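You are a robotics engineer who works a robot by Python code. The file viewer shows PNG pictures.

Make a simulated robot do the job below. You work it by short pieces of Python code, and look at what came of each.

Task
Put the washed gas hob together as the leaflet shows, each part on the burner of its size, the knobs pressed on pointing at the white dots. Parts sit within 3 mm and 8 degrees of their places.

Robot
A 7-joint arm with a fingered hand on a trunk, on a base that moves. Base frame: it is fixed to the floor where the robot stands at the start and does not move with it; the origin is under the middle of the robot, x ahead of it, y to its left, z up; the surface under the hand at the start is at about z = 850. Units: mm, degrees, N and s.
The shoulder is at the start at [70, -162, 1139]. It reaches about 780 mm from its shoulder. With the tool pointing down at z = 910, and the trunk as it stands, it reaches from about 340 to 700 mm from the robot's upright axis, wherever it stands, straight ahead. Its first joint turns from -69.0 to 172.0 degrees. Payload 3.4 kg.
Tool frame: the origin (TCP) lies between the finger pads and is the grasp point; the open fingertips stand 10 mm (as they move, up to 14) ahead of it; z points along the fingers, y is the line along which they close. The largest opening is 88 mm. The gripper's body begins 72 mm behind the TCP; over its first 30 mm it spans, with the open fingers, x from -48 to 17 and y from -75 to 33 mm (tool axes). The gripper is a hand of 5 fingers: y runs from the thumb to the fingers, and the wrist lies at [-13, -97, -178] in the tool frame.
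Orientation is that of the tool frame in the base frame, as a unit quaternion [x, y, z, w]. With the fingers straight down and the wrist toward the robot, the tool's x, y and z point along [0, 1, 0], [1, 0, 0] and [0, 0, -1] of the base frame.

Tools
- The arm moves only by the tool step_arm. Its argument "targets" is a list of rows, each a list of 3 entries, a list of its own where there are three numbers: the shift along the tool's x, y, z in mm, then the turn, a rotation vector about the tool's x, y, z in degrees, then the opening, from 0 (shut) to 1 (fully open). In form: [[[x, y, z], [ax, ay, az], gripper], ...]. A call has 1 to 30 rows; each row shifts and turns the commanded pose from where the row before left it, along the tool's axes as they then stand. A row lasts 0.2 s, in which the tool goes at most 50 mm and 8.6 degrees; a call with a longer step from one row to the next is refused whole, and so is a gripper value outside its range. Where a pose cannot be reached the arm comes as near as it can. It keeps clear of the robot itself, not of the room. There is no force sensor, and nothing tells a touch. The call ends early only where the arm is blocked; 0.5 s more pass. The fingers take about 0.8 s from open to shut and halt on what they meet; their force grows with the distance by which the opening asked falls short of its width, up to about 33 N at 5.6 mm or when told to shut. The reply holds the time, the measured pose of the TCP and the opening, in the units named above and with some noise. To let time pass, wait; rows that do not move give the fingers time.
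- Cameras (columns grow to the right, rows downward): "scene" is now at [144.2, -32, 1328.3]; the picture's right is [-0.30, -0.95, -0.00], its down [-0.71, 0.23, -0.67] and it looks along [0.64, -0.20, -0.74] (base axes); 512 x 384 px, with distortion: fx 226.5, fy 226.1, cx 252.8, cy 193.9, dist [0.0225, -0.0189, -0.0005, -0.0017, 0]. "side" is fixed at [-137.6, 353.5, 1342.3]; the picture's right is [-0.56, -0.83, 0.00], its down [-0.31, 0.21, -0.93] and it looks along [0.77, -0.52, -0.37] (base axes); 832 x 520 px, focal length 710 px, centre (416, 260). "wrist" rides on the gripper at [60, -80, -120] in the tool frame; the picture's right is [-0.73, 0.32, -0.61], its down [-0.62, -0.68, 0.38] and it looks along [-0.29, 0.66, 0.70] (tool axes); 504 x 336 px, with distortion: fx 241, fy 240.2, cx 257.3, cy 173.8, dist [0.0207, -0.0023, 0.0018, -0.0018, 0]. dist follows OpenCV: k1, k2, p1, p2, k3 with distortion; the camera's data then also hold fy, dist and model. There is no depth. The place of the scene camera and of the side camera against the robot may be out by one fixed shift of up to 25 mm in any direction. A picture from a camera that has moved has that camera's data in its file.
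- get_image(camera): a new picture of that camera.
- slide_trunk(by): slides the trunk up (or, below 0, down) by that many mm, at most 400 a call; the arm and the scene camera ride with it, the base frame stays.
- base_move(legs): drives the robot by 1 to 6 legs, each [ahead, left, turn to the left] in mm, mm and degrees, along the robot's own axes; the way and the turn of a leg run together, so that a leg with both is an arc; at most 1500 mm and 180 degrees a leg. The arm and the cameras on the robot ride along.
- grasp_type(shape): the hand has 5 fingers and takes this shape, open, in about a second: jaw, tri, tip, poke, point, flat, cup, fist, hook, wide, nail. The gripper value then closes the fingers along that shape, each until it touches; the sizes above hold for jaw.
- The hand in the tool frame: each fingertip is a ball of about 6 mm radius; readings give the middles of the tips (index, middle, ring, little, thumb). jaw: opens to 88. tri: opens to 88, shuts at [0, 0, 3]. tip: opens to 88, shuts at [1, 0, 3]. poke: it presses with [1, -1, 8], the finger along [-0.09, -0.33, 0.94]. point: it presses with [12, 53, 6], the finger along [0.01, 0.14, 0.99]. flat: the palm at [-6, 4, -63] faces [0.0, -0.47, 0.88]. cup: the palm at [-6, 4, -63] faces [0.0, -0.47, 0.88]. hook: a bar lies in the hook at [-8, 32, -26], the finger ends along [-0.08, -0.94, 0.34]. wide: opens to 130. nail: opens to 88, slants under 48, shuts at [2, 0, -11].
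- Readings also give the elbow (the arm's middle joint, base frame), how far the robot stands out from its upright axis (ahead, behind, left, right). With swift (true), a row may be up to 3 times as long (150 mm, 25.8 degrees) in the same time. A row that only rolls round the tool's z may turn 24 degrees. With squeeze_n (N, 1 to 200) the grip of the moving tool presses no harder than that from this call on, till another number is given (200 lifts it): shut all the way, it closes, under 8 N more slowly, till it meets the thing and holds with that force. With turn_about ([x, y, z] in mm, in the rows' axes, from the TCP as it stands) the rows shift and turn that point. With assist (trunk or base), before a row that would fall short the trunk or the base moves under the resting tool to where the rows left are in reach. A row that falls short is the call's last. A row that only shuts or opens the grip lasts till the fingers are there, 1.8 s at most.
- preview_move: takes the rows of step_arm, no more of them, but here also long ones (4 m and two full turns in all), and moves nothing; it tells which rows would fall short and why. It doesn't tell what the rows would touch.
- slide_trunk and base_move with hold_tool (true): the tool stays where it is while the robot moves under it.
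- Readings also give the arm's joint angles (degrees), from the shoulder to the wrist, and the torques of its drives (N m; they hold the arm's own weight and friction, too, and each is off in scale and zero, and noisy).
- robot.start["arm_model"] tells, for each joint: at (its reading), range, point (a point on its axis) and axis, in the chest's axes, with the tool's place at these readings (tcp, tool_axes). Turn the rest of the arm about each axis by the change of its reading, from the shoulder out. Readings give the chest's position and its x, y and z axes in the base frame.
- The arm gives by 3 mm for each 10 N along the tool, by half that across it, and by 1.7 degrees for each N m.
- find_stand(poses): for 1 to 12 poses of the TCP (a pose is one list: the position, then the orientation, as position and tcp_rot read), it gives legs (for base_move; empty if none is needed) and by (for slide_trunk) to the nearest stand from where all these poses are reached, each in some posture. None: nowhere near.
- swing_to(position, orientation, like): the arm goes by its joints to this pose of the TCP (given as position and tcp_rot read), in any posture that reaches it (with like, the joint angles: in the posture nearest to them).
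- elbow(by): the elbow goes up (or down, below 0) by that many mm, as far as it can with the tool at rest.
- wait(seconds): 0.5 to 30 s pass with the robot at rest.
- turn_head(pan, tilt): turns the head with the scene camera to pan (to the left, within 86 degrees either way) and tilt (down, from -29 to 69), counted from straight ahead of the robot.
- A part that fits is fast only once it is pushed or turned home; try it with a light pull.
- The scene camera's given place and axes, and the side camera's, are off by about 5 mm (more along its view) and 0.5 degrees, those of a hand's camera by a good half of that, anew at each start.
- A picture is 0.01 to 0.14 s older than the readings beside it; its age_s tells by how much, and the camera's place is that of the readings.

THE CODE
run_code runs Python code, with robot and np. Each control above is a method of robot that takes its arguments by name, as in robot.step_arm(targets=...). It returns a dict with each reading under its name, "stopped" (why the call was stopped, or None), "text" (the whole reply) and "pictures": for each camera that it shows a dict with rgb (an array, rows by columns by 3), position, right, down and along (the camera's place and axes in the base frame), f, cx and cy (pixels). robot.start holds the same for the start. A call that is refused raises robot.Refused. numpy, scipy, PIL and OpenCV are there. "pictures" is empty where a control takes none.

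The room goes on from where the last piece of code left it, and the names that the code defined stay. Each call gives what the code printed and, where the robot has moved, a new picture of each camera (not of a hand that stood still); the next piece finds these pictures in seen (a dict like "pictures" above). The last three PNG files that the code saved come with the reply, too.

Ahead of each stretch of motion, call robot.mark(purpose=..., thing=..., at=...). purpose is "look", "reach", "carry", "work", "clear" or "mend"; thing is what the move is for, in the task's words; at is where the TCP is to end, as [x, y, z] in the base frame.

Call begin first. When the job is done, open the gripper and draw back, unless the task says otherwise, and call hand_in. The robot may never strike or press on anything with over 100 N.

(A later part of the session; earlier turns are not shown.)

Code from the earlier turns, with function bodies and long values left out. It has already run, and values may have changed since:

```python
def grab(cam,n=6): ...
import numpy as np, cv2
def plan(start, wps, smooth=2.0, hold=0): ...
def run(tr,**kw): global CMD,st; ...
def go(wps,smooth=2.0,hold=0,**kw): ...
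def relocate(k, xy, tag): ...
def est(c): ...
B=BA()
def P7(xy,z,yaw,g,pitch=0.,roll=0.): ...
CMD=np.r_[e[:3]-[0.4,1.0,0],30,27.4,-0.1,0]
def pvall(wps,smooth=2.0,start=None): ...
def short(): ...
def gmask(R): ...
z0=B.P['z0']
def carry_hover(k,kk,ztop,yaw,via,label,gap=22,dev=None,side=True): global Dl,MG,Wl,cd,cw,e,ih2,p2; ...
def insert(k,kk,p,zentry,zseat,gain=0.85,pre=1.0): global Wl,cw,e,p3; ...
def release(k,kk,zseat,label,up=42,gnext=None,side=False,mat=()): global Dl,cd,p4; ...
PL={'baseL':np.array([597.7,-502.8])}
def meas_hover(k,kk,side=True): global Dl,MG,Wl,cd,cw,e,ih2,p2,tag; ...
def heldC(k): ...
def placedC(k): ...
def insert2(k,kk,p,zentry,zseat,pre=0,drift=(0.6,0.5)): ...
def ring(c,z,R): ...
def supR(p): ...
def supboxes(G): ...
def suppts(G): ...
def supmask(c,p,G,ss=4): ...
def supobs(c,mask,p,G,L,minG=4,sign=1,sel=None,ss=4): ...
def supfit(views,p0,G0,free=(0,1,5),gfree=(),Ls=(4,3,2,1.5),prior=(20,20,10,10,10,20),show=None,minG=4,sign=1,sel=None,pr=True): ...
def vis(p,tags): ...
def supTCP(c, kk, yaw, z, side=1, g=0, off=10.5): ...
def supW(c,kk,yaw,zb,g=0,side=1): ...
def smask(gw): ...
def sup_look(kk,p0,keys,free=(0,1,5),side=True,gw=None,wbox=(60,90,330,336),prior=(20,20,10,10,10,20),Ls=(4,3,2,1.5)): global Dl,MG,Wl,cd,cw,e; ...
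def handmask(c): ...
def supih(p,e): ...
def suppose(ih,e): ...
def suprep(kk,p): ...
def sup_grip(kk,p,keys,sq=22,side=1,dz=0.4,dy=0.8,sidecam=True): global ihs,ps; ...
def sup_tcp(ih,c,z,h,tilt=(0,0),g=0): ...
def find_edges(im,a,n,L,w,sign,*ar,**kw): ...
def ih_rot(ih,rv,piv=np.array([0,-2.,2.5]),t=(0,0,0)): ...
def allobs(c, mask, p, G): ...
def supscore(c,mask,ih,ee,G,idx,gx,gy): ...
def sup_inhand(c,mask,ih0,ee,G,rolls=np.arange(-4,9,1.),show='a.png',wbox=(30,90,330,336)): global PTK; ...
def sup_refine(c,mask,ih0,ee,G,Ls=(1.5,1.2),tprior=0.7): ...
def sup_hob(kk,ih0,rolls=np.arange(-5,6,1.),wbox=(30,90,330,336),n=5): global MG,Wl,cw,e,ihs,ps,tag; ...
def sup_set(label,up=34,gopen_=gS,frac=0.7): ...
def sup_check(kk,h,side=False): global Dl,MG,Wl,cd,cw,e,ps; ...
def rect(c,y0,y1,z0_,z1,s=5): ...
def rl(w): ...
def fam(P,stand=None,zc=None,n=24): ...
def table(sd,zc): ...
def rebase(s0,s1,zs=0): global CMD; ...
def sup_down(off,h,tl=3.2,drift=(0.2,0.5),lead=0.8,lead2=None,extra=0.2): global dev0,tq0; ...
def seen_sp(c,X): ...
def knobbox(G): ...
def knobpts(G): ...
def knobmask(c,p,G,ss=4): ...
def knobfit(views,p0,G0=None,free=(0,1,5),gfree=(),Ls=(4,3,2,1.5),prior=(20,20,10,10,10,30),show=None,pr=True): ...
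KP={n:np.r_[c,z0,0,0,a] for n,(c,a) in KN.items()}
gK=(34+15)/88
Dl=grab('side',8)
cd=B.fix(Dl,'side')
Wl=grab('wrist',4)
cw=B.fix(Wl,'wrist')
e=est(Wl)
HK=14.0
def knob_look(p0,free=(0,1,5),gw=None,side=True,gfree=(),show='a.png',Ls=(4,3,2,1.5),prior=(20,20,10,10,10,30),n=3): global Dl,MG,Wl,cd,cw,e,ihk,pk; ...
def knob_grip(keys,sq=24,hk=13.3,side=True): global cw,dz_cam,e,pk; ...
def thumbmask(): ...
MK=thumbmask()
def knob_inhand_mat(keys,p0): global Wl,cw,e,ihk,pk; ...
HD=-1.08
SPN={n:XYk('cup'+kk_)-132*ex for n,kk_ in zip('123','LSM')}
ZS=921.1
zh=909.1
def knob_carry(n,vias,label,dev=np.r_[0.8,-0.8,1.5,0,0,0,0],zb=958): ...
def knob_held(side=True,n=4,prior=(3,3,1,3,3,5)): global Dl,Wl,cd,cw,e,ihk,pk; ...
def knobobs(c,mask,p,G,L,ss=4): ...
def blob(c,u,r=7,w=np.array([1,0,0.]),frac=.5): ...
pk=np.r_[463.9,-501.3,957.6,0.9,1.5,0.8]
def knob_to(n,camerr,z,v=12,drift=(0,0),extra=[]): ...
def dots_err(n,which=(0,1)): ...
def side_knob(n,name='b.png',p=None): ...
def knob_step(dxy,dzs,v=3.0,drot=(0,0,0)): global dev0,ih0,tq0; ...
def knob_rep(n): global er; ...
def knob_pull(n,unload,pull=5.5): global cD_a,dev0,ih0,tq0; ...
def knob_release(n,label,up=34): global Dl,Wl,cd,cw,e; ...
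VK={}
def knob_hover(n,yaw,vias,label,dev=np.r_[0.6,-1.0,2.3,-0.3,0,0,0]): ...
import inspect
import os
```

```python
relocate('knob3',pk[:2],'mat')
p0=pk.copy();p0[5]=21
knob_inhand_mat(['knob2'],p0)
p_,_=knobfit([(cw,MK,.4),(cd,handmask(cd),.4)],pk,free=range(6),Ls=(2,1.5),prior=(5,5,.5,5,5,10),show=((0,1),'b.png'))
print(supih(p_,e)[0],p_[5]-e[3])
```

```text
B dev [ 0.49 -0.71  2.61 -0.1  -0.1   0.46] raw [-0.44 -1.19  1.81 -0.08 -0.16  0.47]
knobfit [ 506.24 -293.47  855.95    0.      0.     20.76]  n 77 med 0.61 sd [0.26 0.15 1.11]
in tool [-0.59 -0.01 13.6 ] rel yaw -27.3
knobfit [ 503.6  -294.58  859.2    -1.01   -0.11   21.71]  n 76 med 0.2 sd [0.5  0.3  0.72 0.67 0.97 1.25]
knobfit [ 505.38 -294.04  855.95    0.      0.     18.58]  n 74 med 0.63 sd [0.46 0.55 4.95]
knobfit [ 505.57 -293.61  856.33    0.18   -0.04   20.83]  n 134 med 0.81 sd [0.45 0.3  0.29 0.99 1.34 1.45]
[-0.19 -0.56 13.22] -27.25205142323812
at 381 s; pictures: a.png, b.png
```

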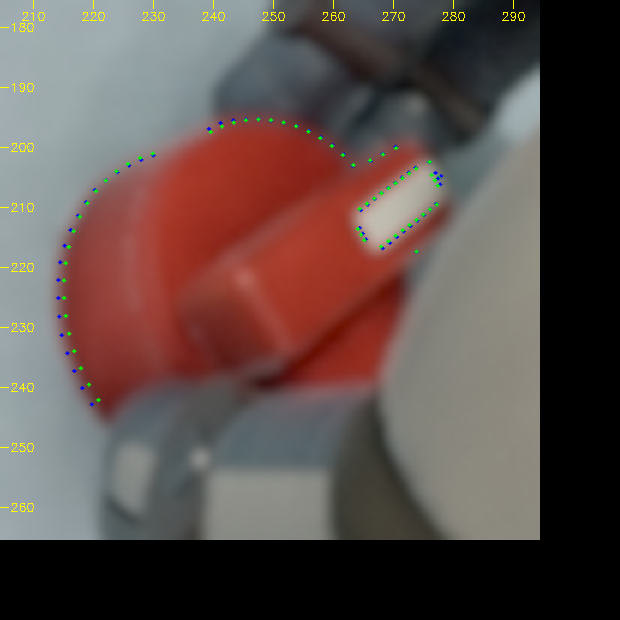

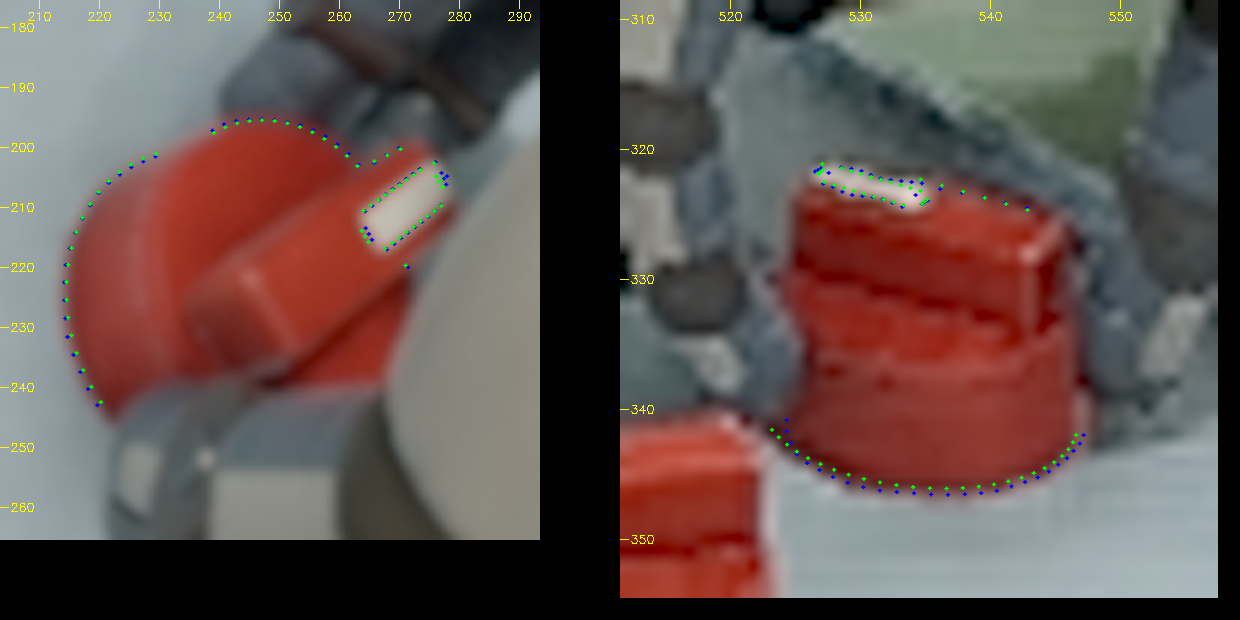

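```python
pk=p_.copy();pk[5]=21.2;ihk=supih(pk,e);ihk_mat2=ihk
ok=knob_carry('2',[(P7((488,-375),962,43,0),40),(P7((468,-500),976,36,0),45),(P7((463,-620),976,29,0),40)],'second red knob')
if ok: knob_held();er=dots_err('2')
```

```text
hover [ 462.49 -679.32  969.72   25.8    -0.26    0.12    0.  ]
19 rows; k 1 | every row is in reach
fingertips at the last pose, as now bent (base frame): [[473.0, -666.0, 913.0], [480.0, -680.0, 913.0], [464.0, -702.0, 968.0], [467.0, -711.0, 973.0], [441.0, -690.0, 914.0]]
rows 15 t 384.7 cmd [ 462.49 -679.32  969.72   25.8    -0.26    0.12    0.  ] meas-cmd [-2.79 -0.58 -0.02 -0.22 -0.08  0.2 ] w 22.1 q [89.5, 114.6, -86.9, 109.5, 102.2, -57.3, -18.5] el [114.3, -750.3, 1137.1] tq [0.67, -0.37, 5.26, 0.32, 0.16, 0.34, 0.09]
  tips [[7.1, 18.4, 2.9], [-7.7, 17.3, 2.3], [0.6, -19.7, 1.7]]
[]
knobfit [ 457.57 -681.56  957.15    1.58    2.46   -1.15]  n 79 med 0.64 sd [0.5  0.23 0.7  1.77 1.28]
dev [-4.03 -2.41  0.64 -0.27 -0.09  0.12] in tool [ 0.48 -0.65 13.22] rel pitch/roll [ 1.2 -2.2] rel yaw -26.7
knobfit [ 457.07 -680.69  956.94    1.58    2.46   -4.17]  n 79 med 1.06 sd [1.4  2.42 0.87 7.65]
camera error by dots [[-1.14, -0.65], [-0.6, -0.6]]
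at 385 s; pictures: scene, wrist, side, a.png, d.png
```

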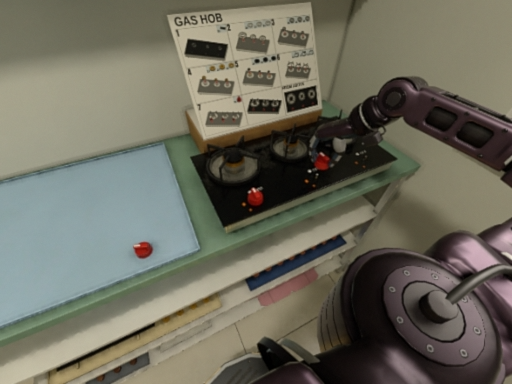

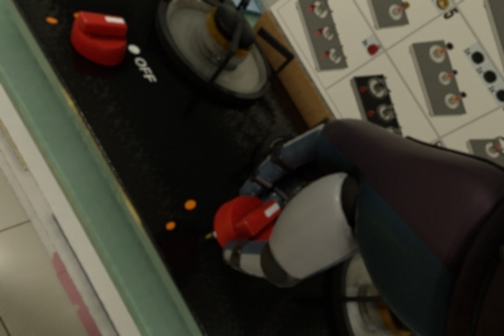

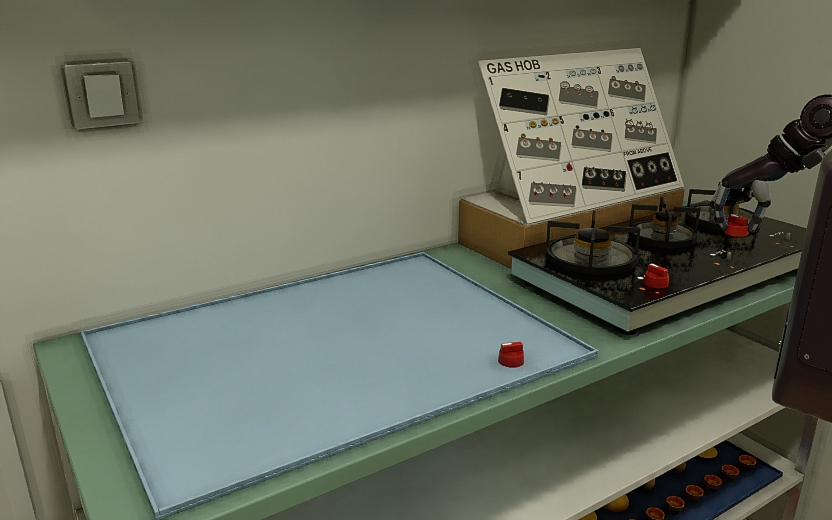

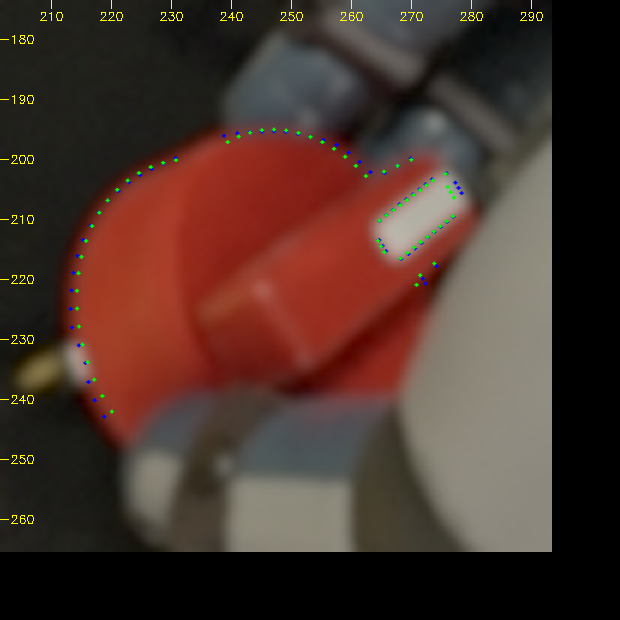

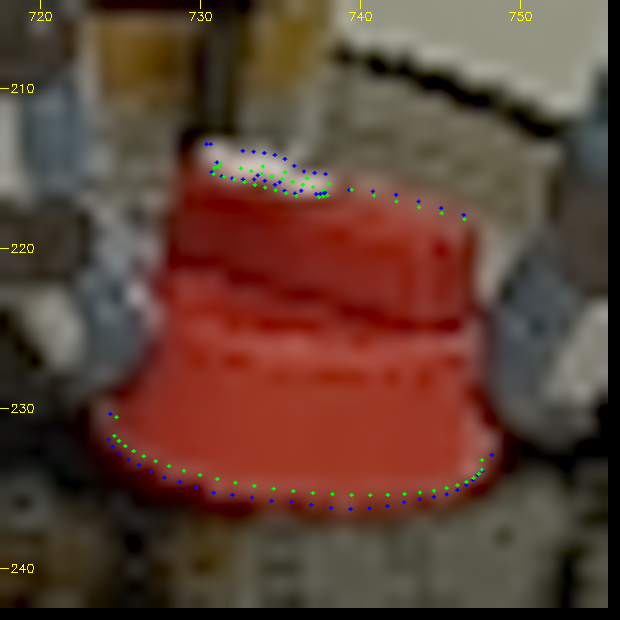

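```python
ihk=((ihk[0]+ihk_mat2[0])/2,ihk_mat2[1])
knob_to('2',np.mean(er,0),ZS+3.5)
print(short());knob_held();er=dots_err('2');print('knob-spindle',pk[:2]-SPN['2']-np.mean(er,0),pk[2]-ZS)
pm=suppose(ihk_mat2,e);print('by mat ih',pm,pm[:2]-SPN['2']-np.mean(er,0))
side_knob('2',p=pk-np.r_[np.mean(er,0),0,0,0,0])
```

```text
move [  4.14   0.7  -32.54   0.27   0.09  -0.12   0.  ]
rows 4 t 385.8 cmd [ 466.64 -678.62  937.17   26.07   -0.17    0.01    0.  ] meas-cmd [-4.44 -1.48 -1.07 -0.5  -0.18  0.32] w 22.4 q [88.2, 113.8, -92.8, 108.9, 101.1, -50.6, -19.8] el [118.5, -745.7, 1137.9] tq [1.08, -0.47, 4.96, 0.09, 0.22, 0.41, 0.09]
  tips [[7.1, 18.4, 2.9], [-8.6, 17.7, 3.1], [0.6, -19.7, 1.7]]
[]
knobfit [ 462.32 -679.5   924.28    2.01    2.36   -1.53]  n 78 med 0.67 sd [0.57 0.25 0.73 1.73 1.27]
dev [-3.52 -1.04  0.32 -0.43 -0.23  0.25] in tool [ 0.43 -0.56 13.22] rel pitch/roll [ 0.9 -2.6] rel yaw -27.2
knobfit [ 461.07 -679.33  924.71    2.01    2.36   -2.36]  n 77 med 1.25 sd [1.51 1.89 0.79 4.84]
camera error by dots [[-0.49, 0.86], [-0.08, 0.97]]
knob-spindle [-0.2   0.12] 3.1760466773979488
by mat ih [ 462.58 -680.06  924.28    0.06    0.18   -1.24] [ 0.07 -0.44]
at 386 s; pictures: scene, wrist, side, a.png, d.png, b.png
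```

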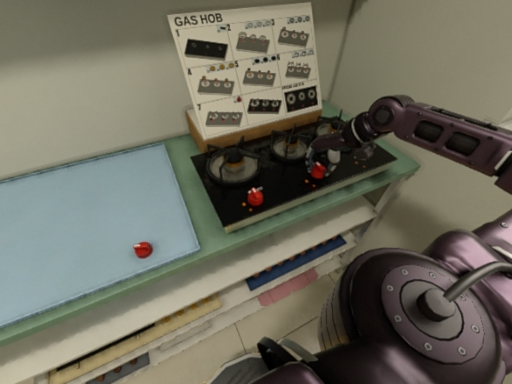

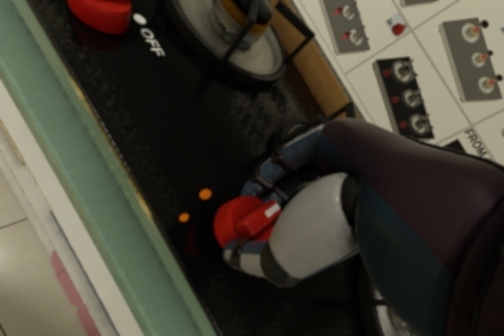

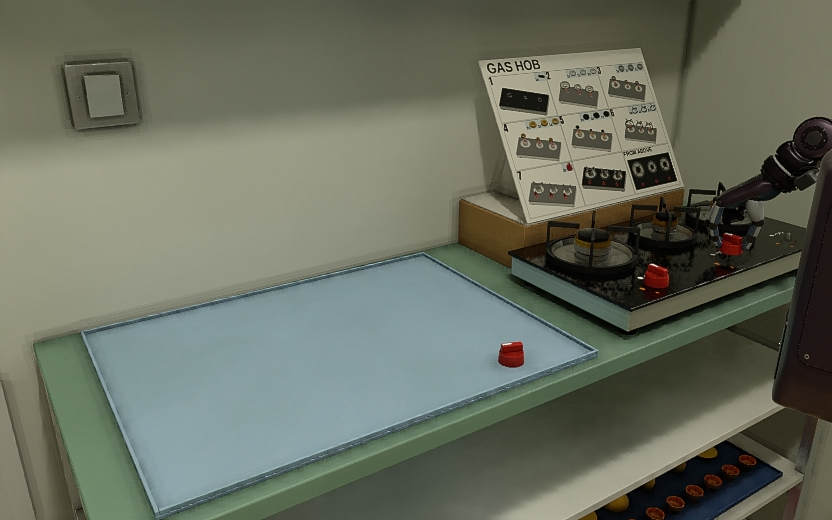

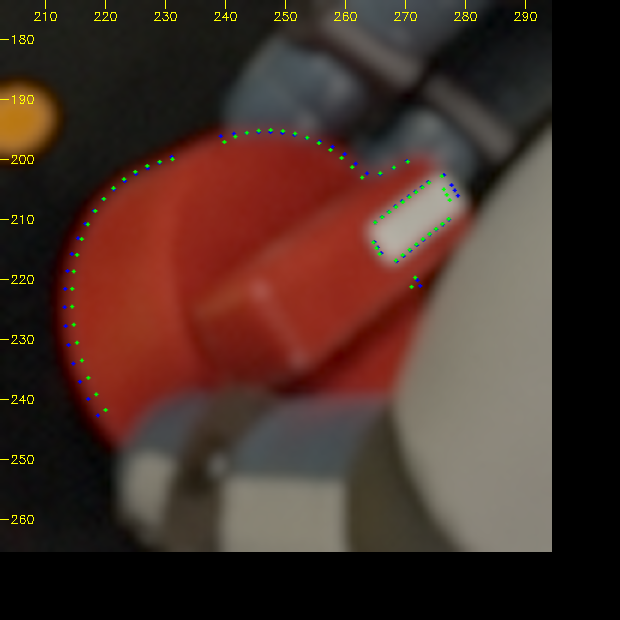

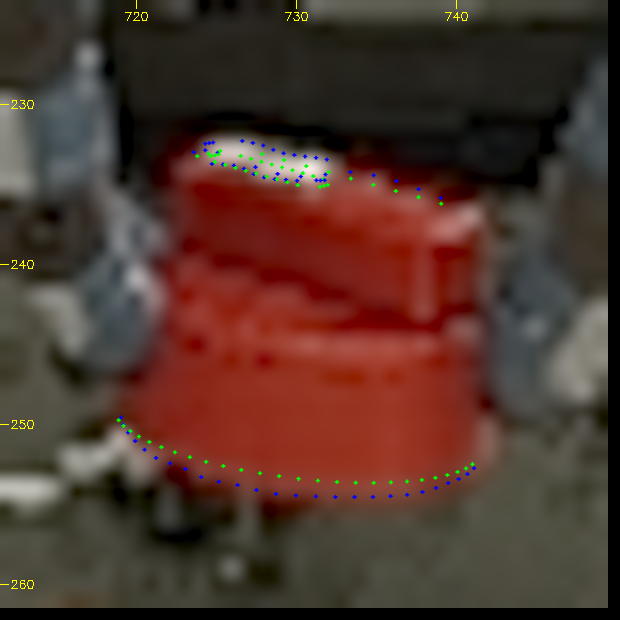

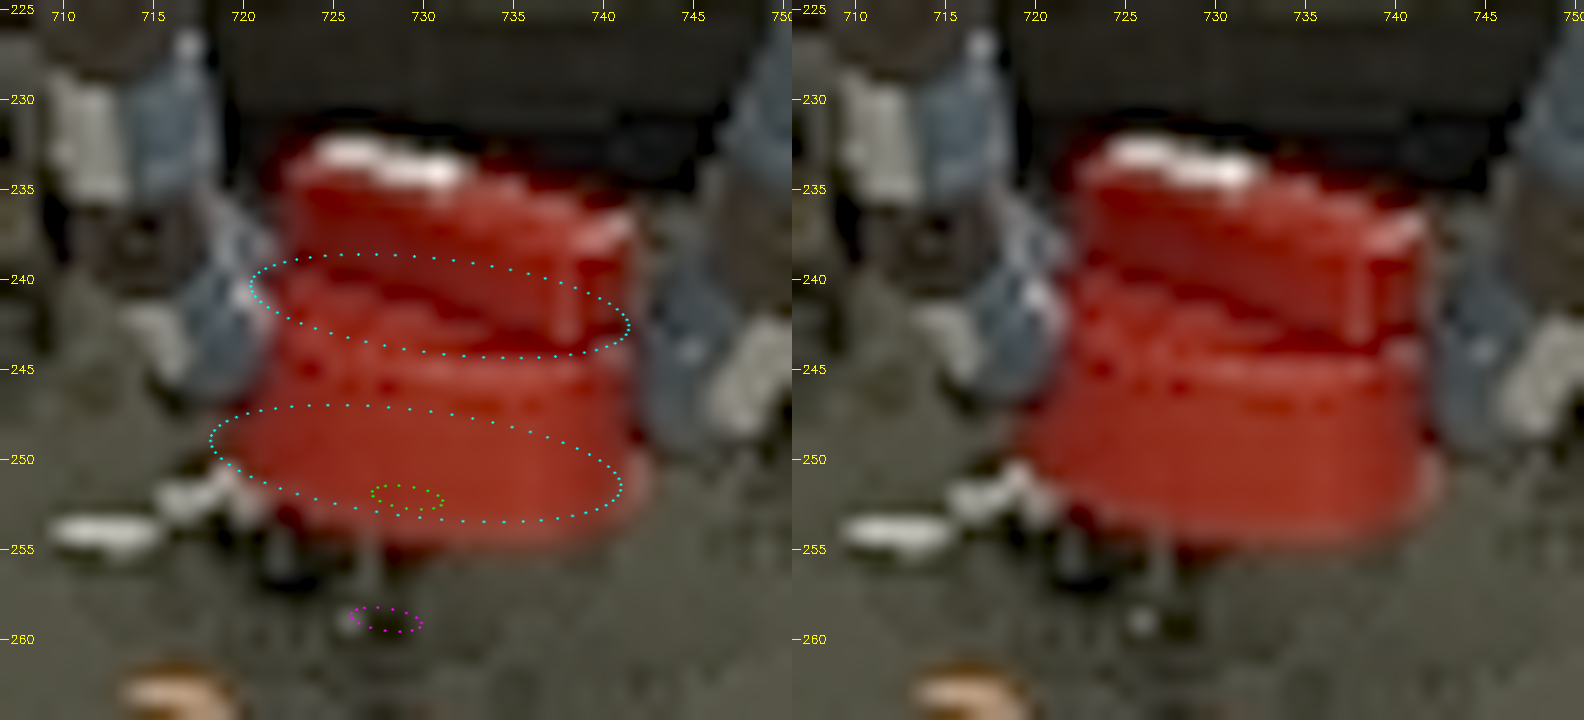

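```python
knob_step((0.6,0.3),(-1.2,-8.5));print(short());knob_rep('2')
```

```text
rows 4 t 386.8 cmd [ 467.24 -678.32  928.67   26.07   -0.17    0.01    0.  ] meas-cmd [-3.34 -0.98  0.63 -0.5  -0.18  0.32] w 22.3 q [87.9, 113.3, -94.2, 108.5, 100.9, -49.0, -20.1] el [121.7, -747.7, 1138.2] tq [1.23, 0.08, 4.95, -0.33, 0.2, 0.49, 0.01]
  tips [[5.9, 18.0, 2.8], [-8.6, 17.7, 3.1], [0.6, -19.7, 1.7]]
[]
knobfit [ 462.25 -680.54  917.45    2.69    0.32   -2.36]  n 74 med 0.64 sd [0.88 0.22 0.74 5.26 1.5 ]
dev [-3.68 -2.4   2.   -0.38 -0.12  0.22] in tool [ 0.68 -1.04 13.23] rel pitch/roll [-1.2 -2.3] rel yaw -28.1
knobfit [ 462.32 -679.45  916.44    2.69    0.32   -4.2 ]  n 83 med 0.73 sd [1.52 2.66 1.07 5.77]
camera error by dots [[-1.0, -0.71], [-0.37, -0.49]]
knob-spindle [0.13 0.6 ] above hob 8.4
dev change [-0.15 -1.36  1.68  0.05  0.11 -0.03] tq [ 0.15  0.55 -0.01 -0.42 -0.02  0.08 -0.08] in-hand change [ 0.25 -0.48  0.  ]
at 387 s; pictures: scene, wrist, side, d.png, b.png, c.png
```

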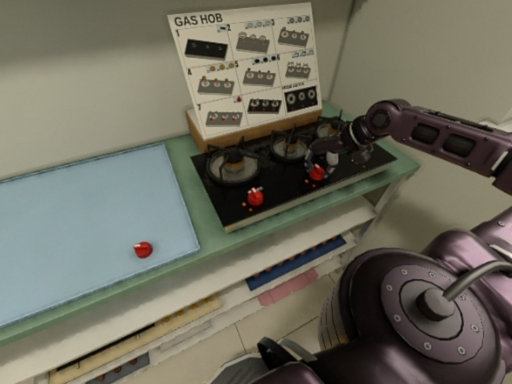

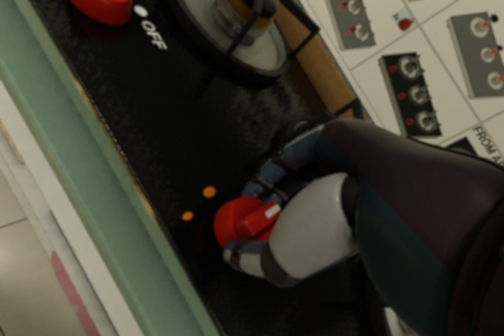

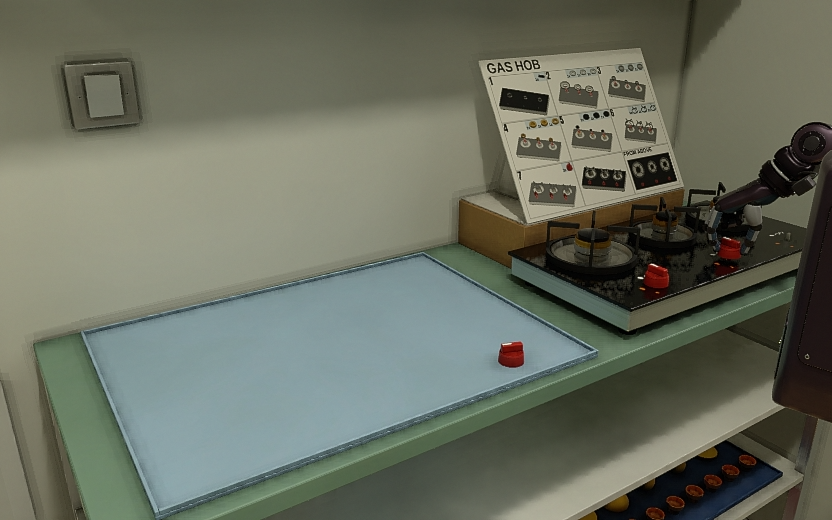

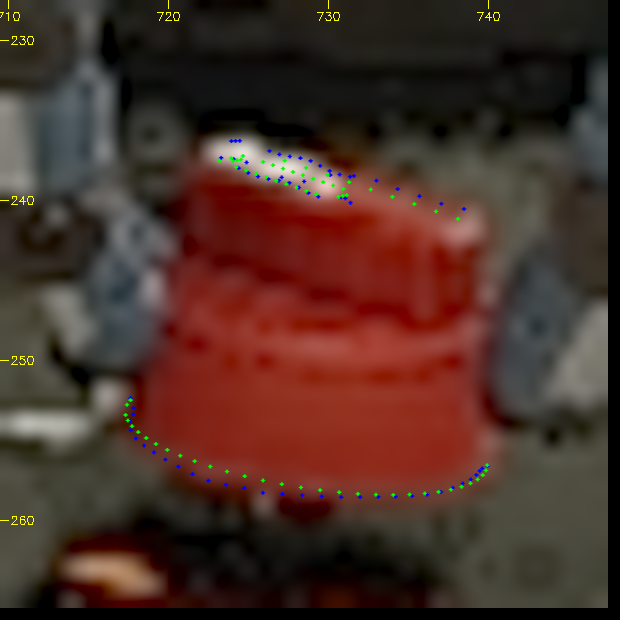

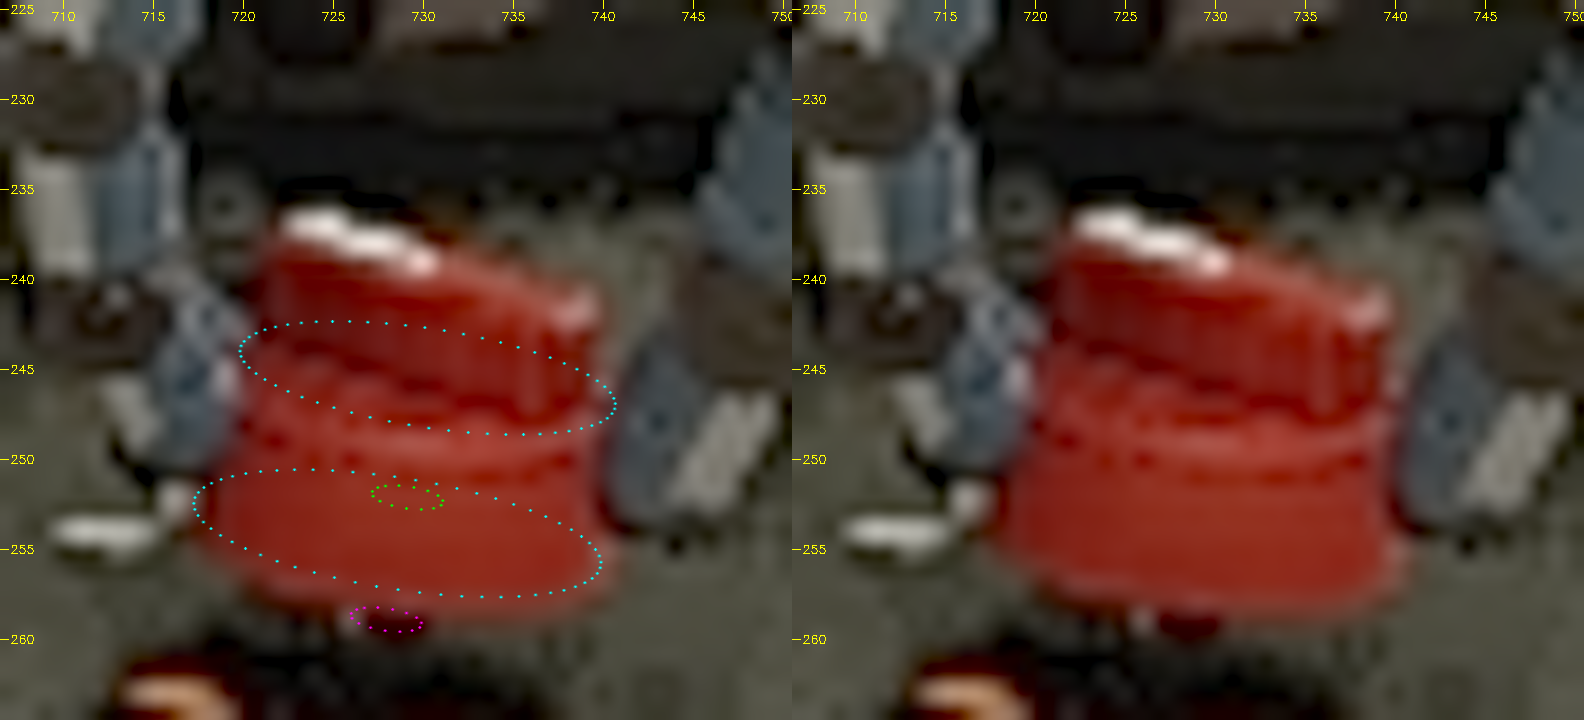

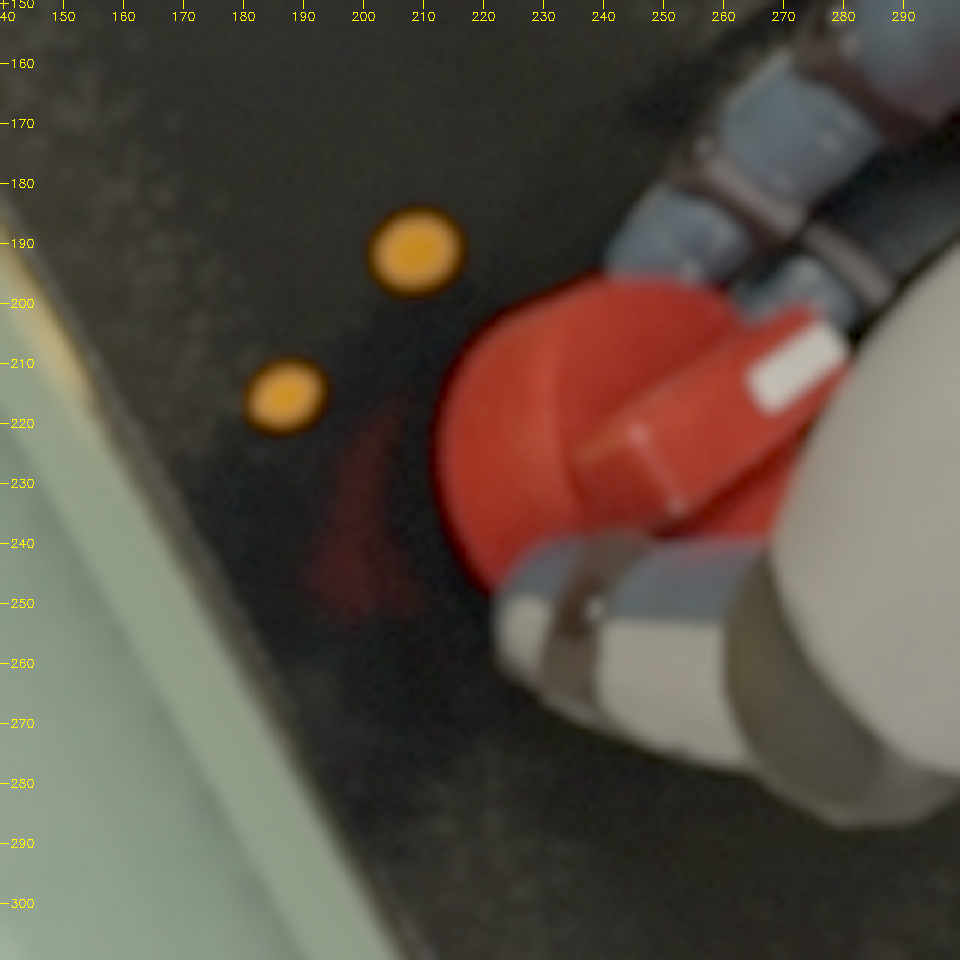

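```python
robot.mark(purpose='work',thing='second red knob',at=[float(CMD[0]-3.5),float(CMD[1]-1),zh+14])
knob_step((0,0),(-3,-19),v=3.5,drot=(0.6,0,0));print(short());knob_rep('2')
```

```text
rows 7 t 388.5 cmd [ 467.24 -678.32  909.67   26.67   -0.17    0.01    0.  ] meas-cmd [-3.44 -0.78 13.33 -0.68  0.58 -0.02] w 22.8 q [87.6, 113.0, -96.4, 107.8, 101.6, -46.2, -22.1] el [126.6, -748.3, 1141.1] tq [-4.06, -0.69, -2.41, -0.06, -0.48, -1.38, -0.12]
  tips [[6.0, 17.0, 3.2], [-8.6, 17.5, 1.7], [-1.0, -21.0, 2.0]]
[]
knobfit [ 463.01 -680.27  907.48    3.9    -3.3    -0.85]  n 66 med 0.8 sd [1.04 0.27 0.87 6.66 2.06]
dev [-3.83 -1.69 11.04 -0.7   0.6  -0.11] in tool [-0.04 -0.57 13.23] rel pitch/roll [-4.2 -2.2] rel yaw -26.8
knobfit [ 463.41 -679.98  909.37    3.9    -3.3    -0.09]  n 75 med 0.78 sd [1.2  1.87 0.79 4.99]
camera error by dots [[-1.99, -0.77], [-1.73, -0.66]]
knob-spindle [2.07 0.99] above hob -1.6
dev change [-0.16  0.71  9.05 -0.32  0.72 -0.33] tq [-5.29 -0.77 -7.36  0.27 -0.68 -1.87 -0.13] in-hand change [-0.71  0.47  0.  ]
at 388 s; pictures: scene, wrist, side, d.png, b.png, c.png
```

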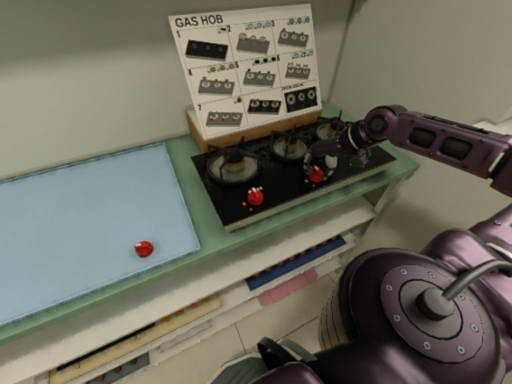

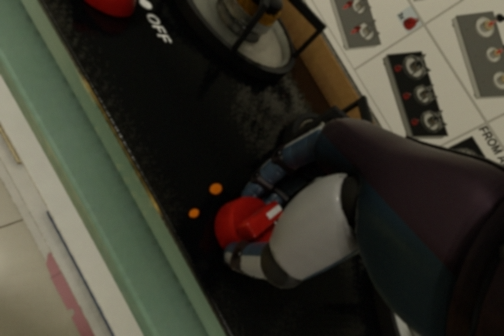

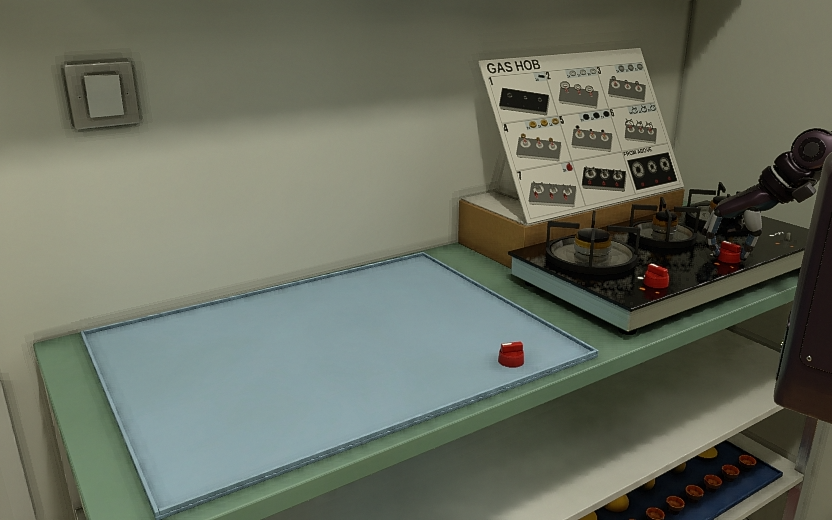

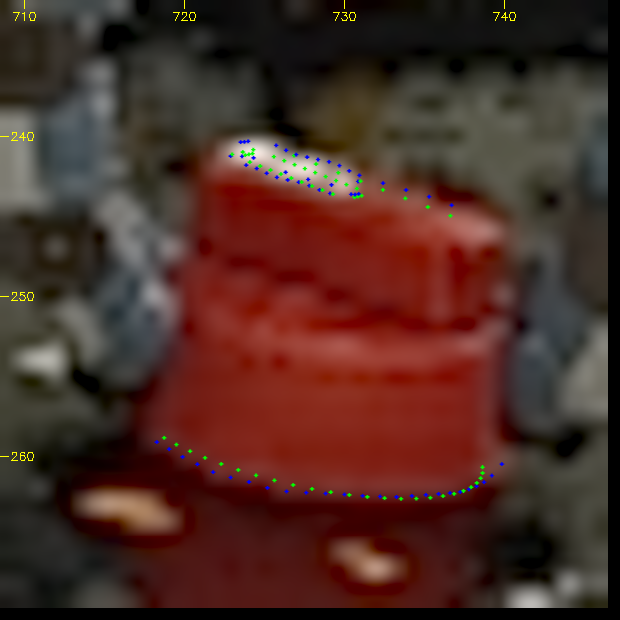

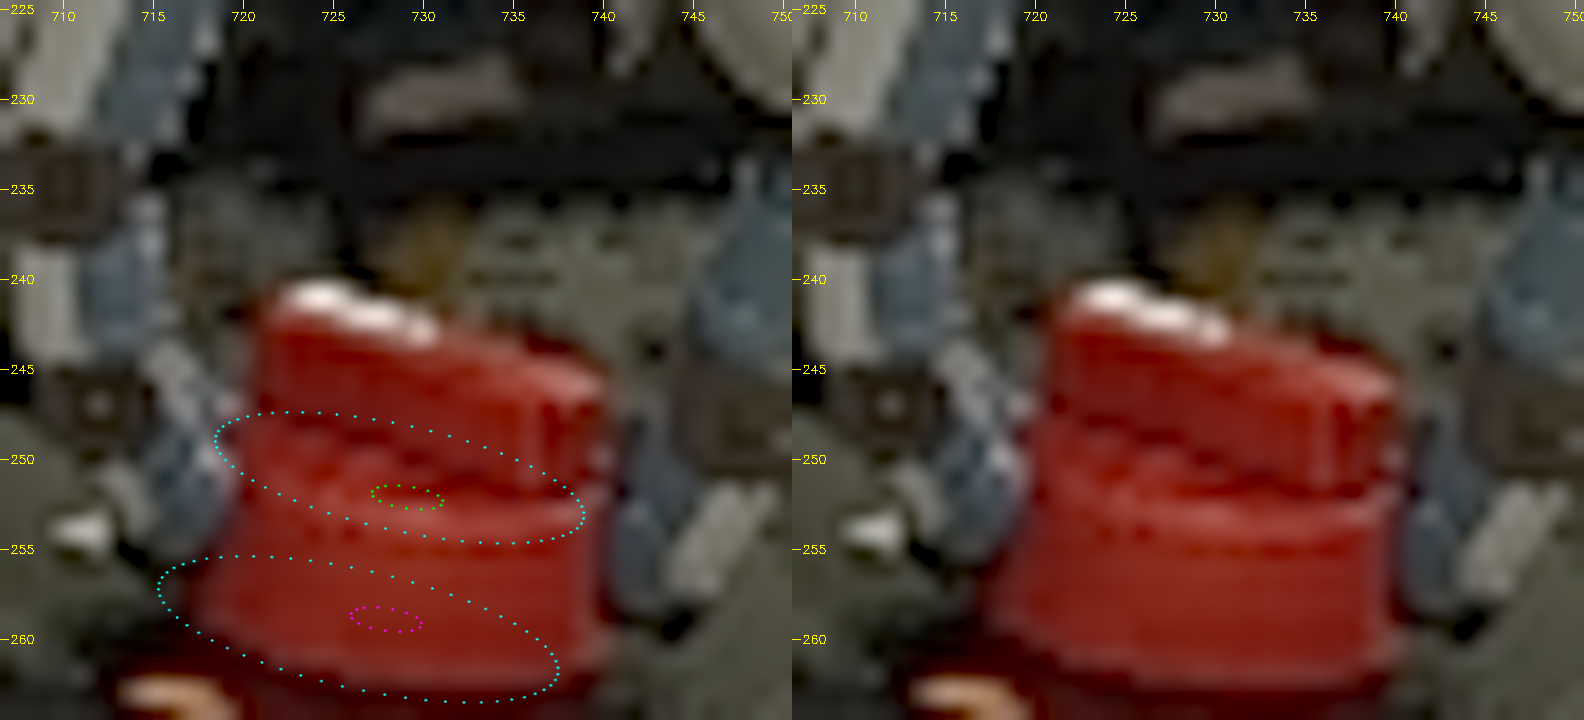

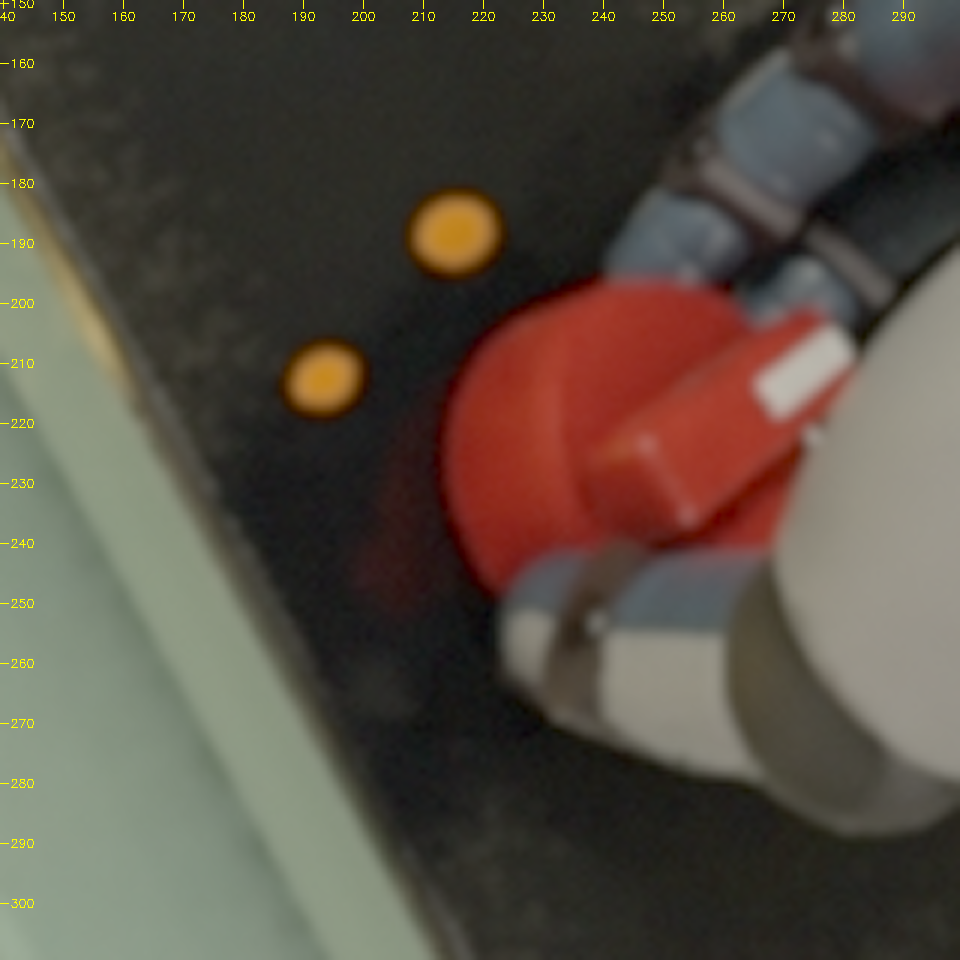

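```python
for n_ in '12':
    knobfit([(cd,handmask(cd),.4)],np.r_[SPN[n_],zh+1,0,0,HD],free=(2,),Ls=(2,1.5),prior=(1,1,3,1,1,5))
knob_pull('2',12);print(short())
for n_ in '12':
    knobfit([(cd,handmask(cd),.4)],np.r_[SPN[n_],zh+1,0,0,HD],free=(2,),Ls=(2,1.5),prior=(1,1,3,1,1,5))
```

```text
knobfit [ 465.92 -500.48  910.11    0.      0.     -1.08]  n 103 med 1.13 sd [0.29]
knobfit [ 462.8  -680.54  909.8     0.      0.     -1.08]  n 73 med 0.7 sd [0.25]
rows 3 t 389.3 cmd [ 467.24 -678.32  921.67   26.67   -0.17    0.01    0.  ] meas-cmd [-2.94 -0.38  1.03 -0.53 -0.08  0.38] w 21.8 q [87.4, 113.1, -95.3, 108.1, 101.7, -47.5, -21.7] el [122.6, -749.6, 1137.1] tq [1.04, 0.38, 5.2, -0.09, -0.02, 0.55, 0.05]
  tips [[7.3, 16.8, 2.4], [-9.7, 17.4, 3.1], [0.2, -20.4, 1.7]]
unloaded dev [-2.82 -1.61  0.25 -0.49 -0.05  0.26]
rows 4 t 390.5 cmd [ 467.24 -678.32  927.17   26.67   -0.17    0.01    0.  ] meas-cmd [-3.04 -0.68  0.93 -0.53 -0.17  0.32] w 23.9 q [87.3, 113.4, -94.1, 108.5, 101.5, -48.5, -21.1] el [123.2, -750.0, 1138.3] tq [2.35, -0.1, 5.64, 0.11, 0.48, 0.44, 0.07]
  tips [[8.9, 18.3, 4.9], [-7.5, 18.2, 4.2], [-1.1, -21.1, 2.4]]
knobfit [ 459.95 -679.63  915.21    0.68  -13.14   -0.22]  n 67 med 0.44 sd [0.5  0.2  0.96 4.17 2.23]
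dev [-3.9  -1.77  1.27 -0.66 -0.13  0.33] in tool [ 1.82 -2.78 13.25] rel pitch/roll [-12.4   5.4] rel yaw -26.2
knobfit [ 460.39 -676.31  914.05    0.68  -13.14   -0.09]  n 40 med 0.47 sd [2.16 4.03 1.65 4.98]
camera error by dots [[-1.28, 0.14], [-0.91, 0.24]]
knob-spindle [-1.76  0.71] above hob 6.1
dev change [-1.08 -0.16  1.01 -0.18 -0.09  0.07] tq [ 1.31 -0.48  0.44  0.2   0.5  -0.11  0.02] in-hand change [ 1.85 -2.21  0.02]
[]
knobfit [ 465.92 -500.48  910.09    0.      0.     -1.08]  n 104 med 1.1 sd [0.29]
knobfit [ 462.8  -680.54  909.77    0.      0.     -1.08]  n 84 med 0.63 sd [0.24]
at 391 s; pictures: scene, wrist, side, d.png, c.png, b.png
```

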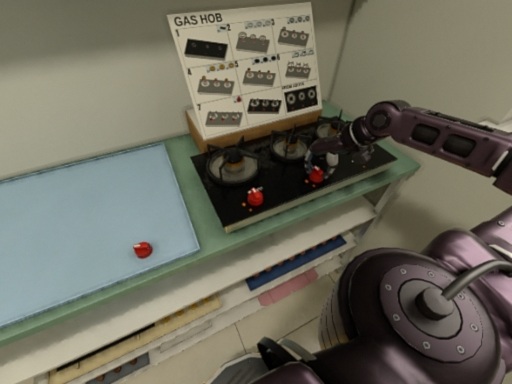

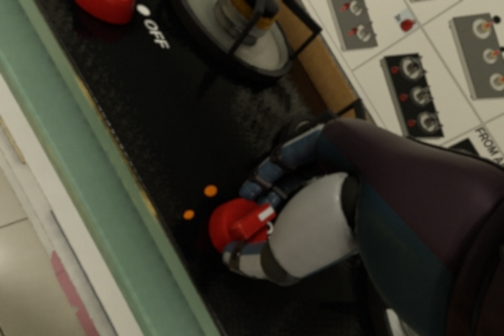

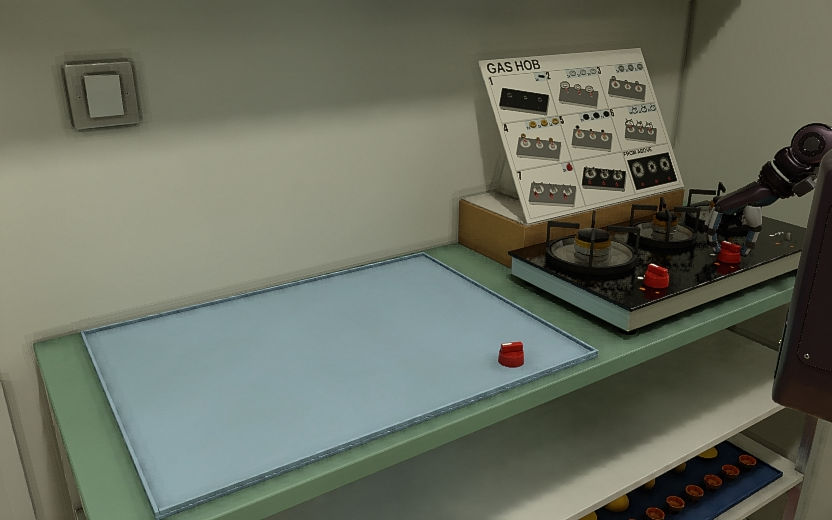

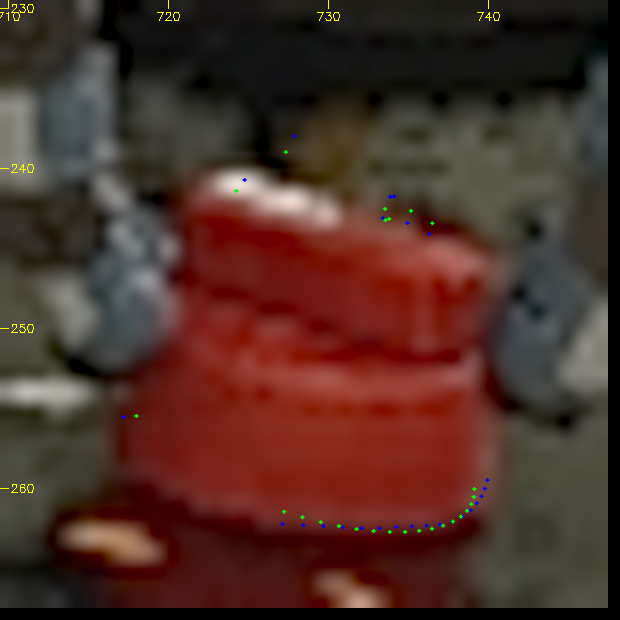

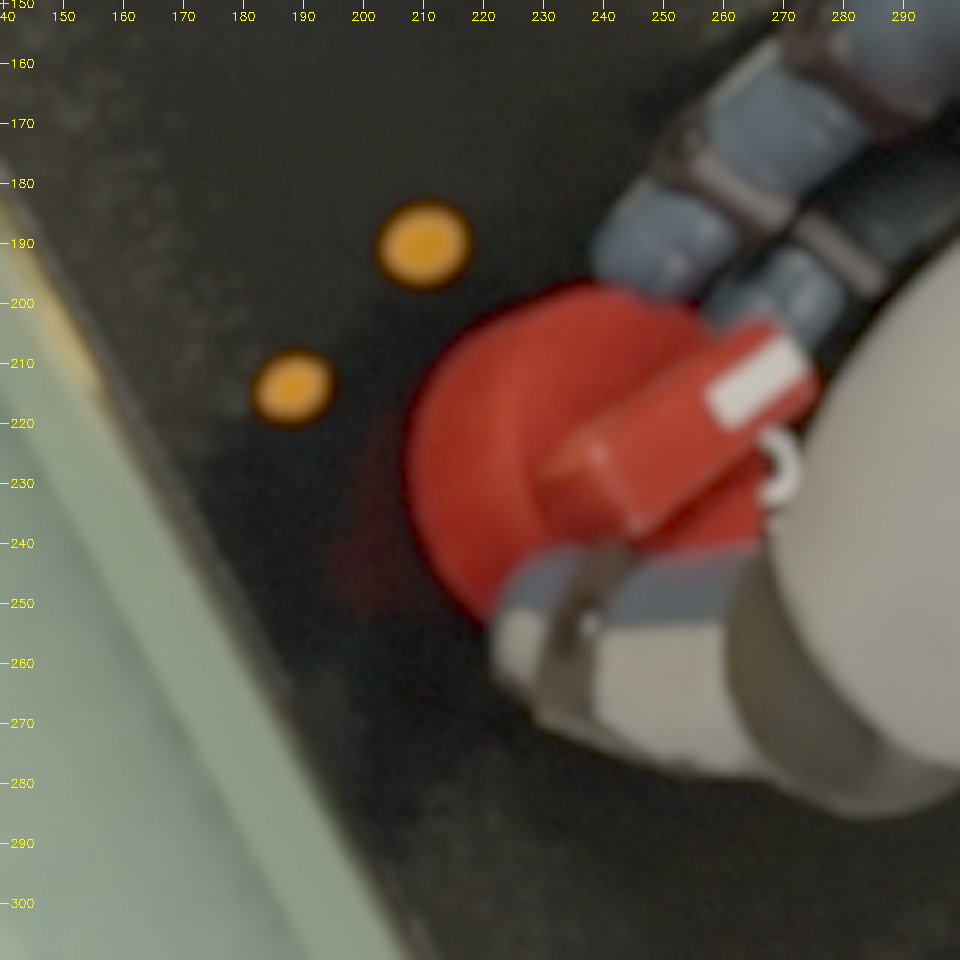

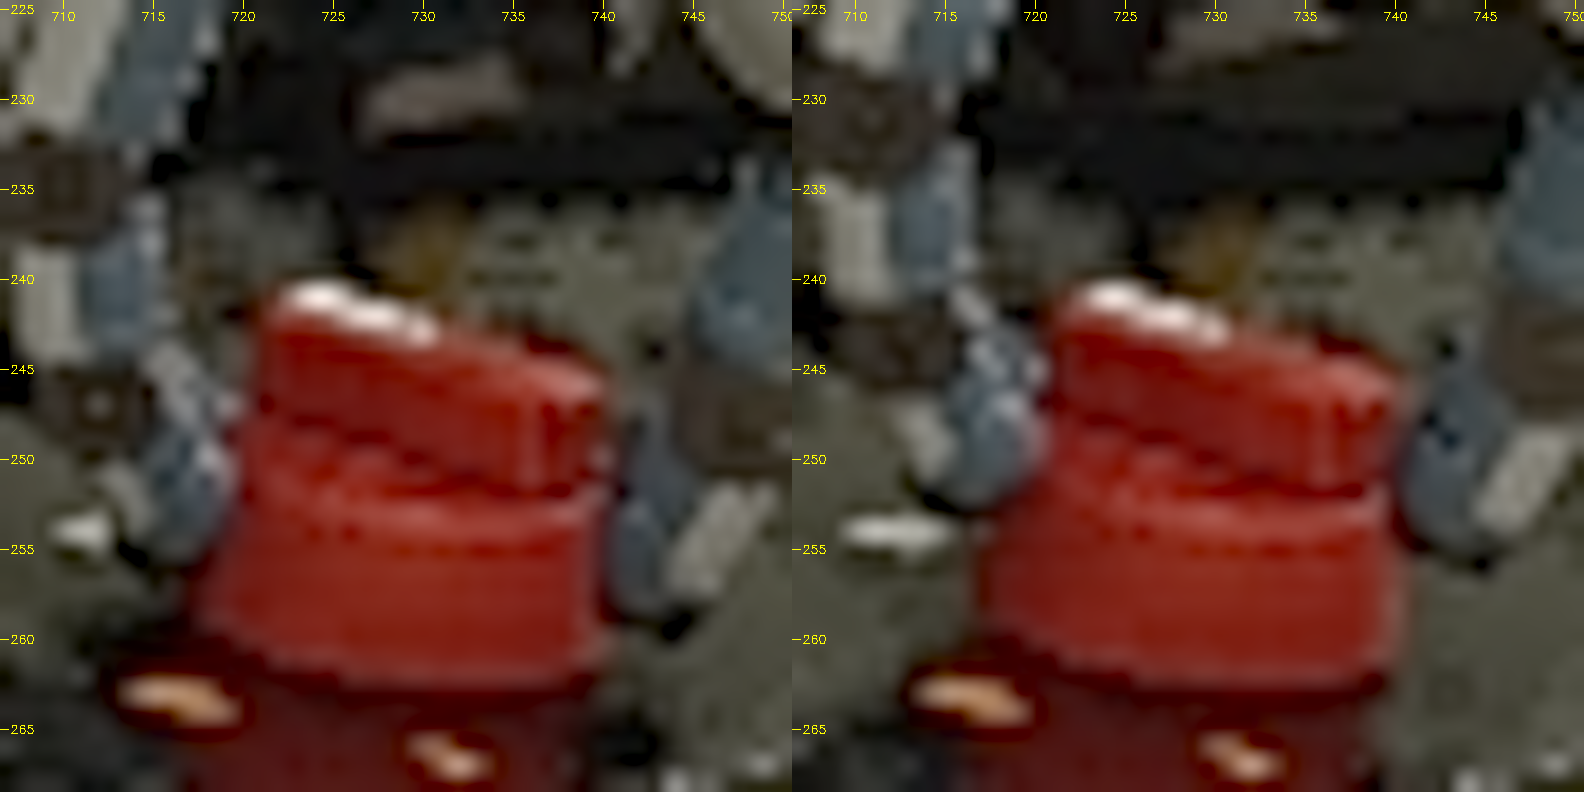

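```python
knob_release('2','second red knob');print(short())
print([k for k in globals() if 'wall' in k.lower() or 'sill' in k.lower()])
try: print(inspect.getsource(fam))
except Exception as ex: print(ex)
```

```text
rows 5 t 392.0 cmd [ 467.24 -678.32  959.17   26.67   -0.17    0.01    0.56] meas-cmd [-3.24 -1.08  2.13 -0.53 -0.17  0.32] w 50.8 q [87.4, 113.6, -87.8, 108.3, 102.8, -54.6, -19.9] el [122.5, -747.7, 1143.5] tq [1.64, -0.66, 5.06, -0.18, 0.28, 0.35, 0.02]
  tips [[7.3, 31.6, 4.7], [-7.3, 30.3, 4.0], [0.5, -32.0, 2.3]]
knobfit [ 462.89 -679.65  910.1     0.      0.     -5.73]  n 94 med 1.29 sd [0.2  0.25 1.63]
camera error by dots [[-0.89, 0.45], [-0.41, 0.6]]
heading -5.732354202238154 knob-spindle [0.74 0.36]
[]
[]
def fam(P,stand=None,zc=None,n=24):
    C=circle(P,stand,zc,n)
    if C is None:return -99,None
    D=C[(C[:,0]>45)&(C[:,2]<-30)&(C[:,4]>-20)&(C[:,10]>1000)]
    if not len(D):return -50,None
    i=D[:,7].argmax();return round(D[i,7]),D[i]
at 392 s; pictures: scene, wrist, side, c.png
```

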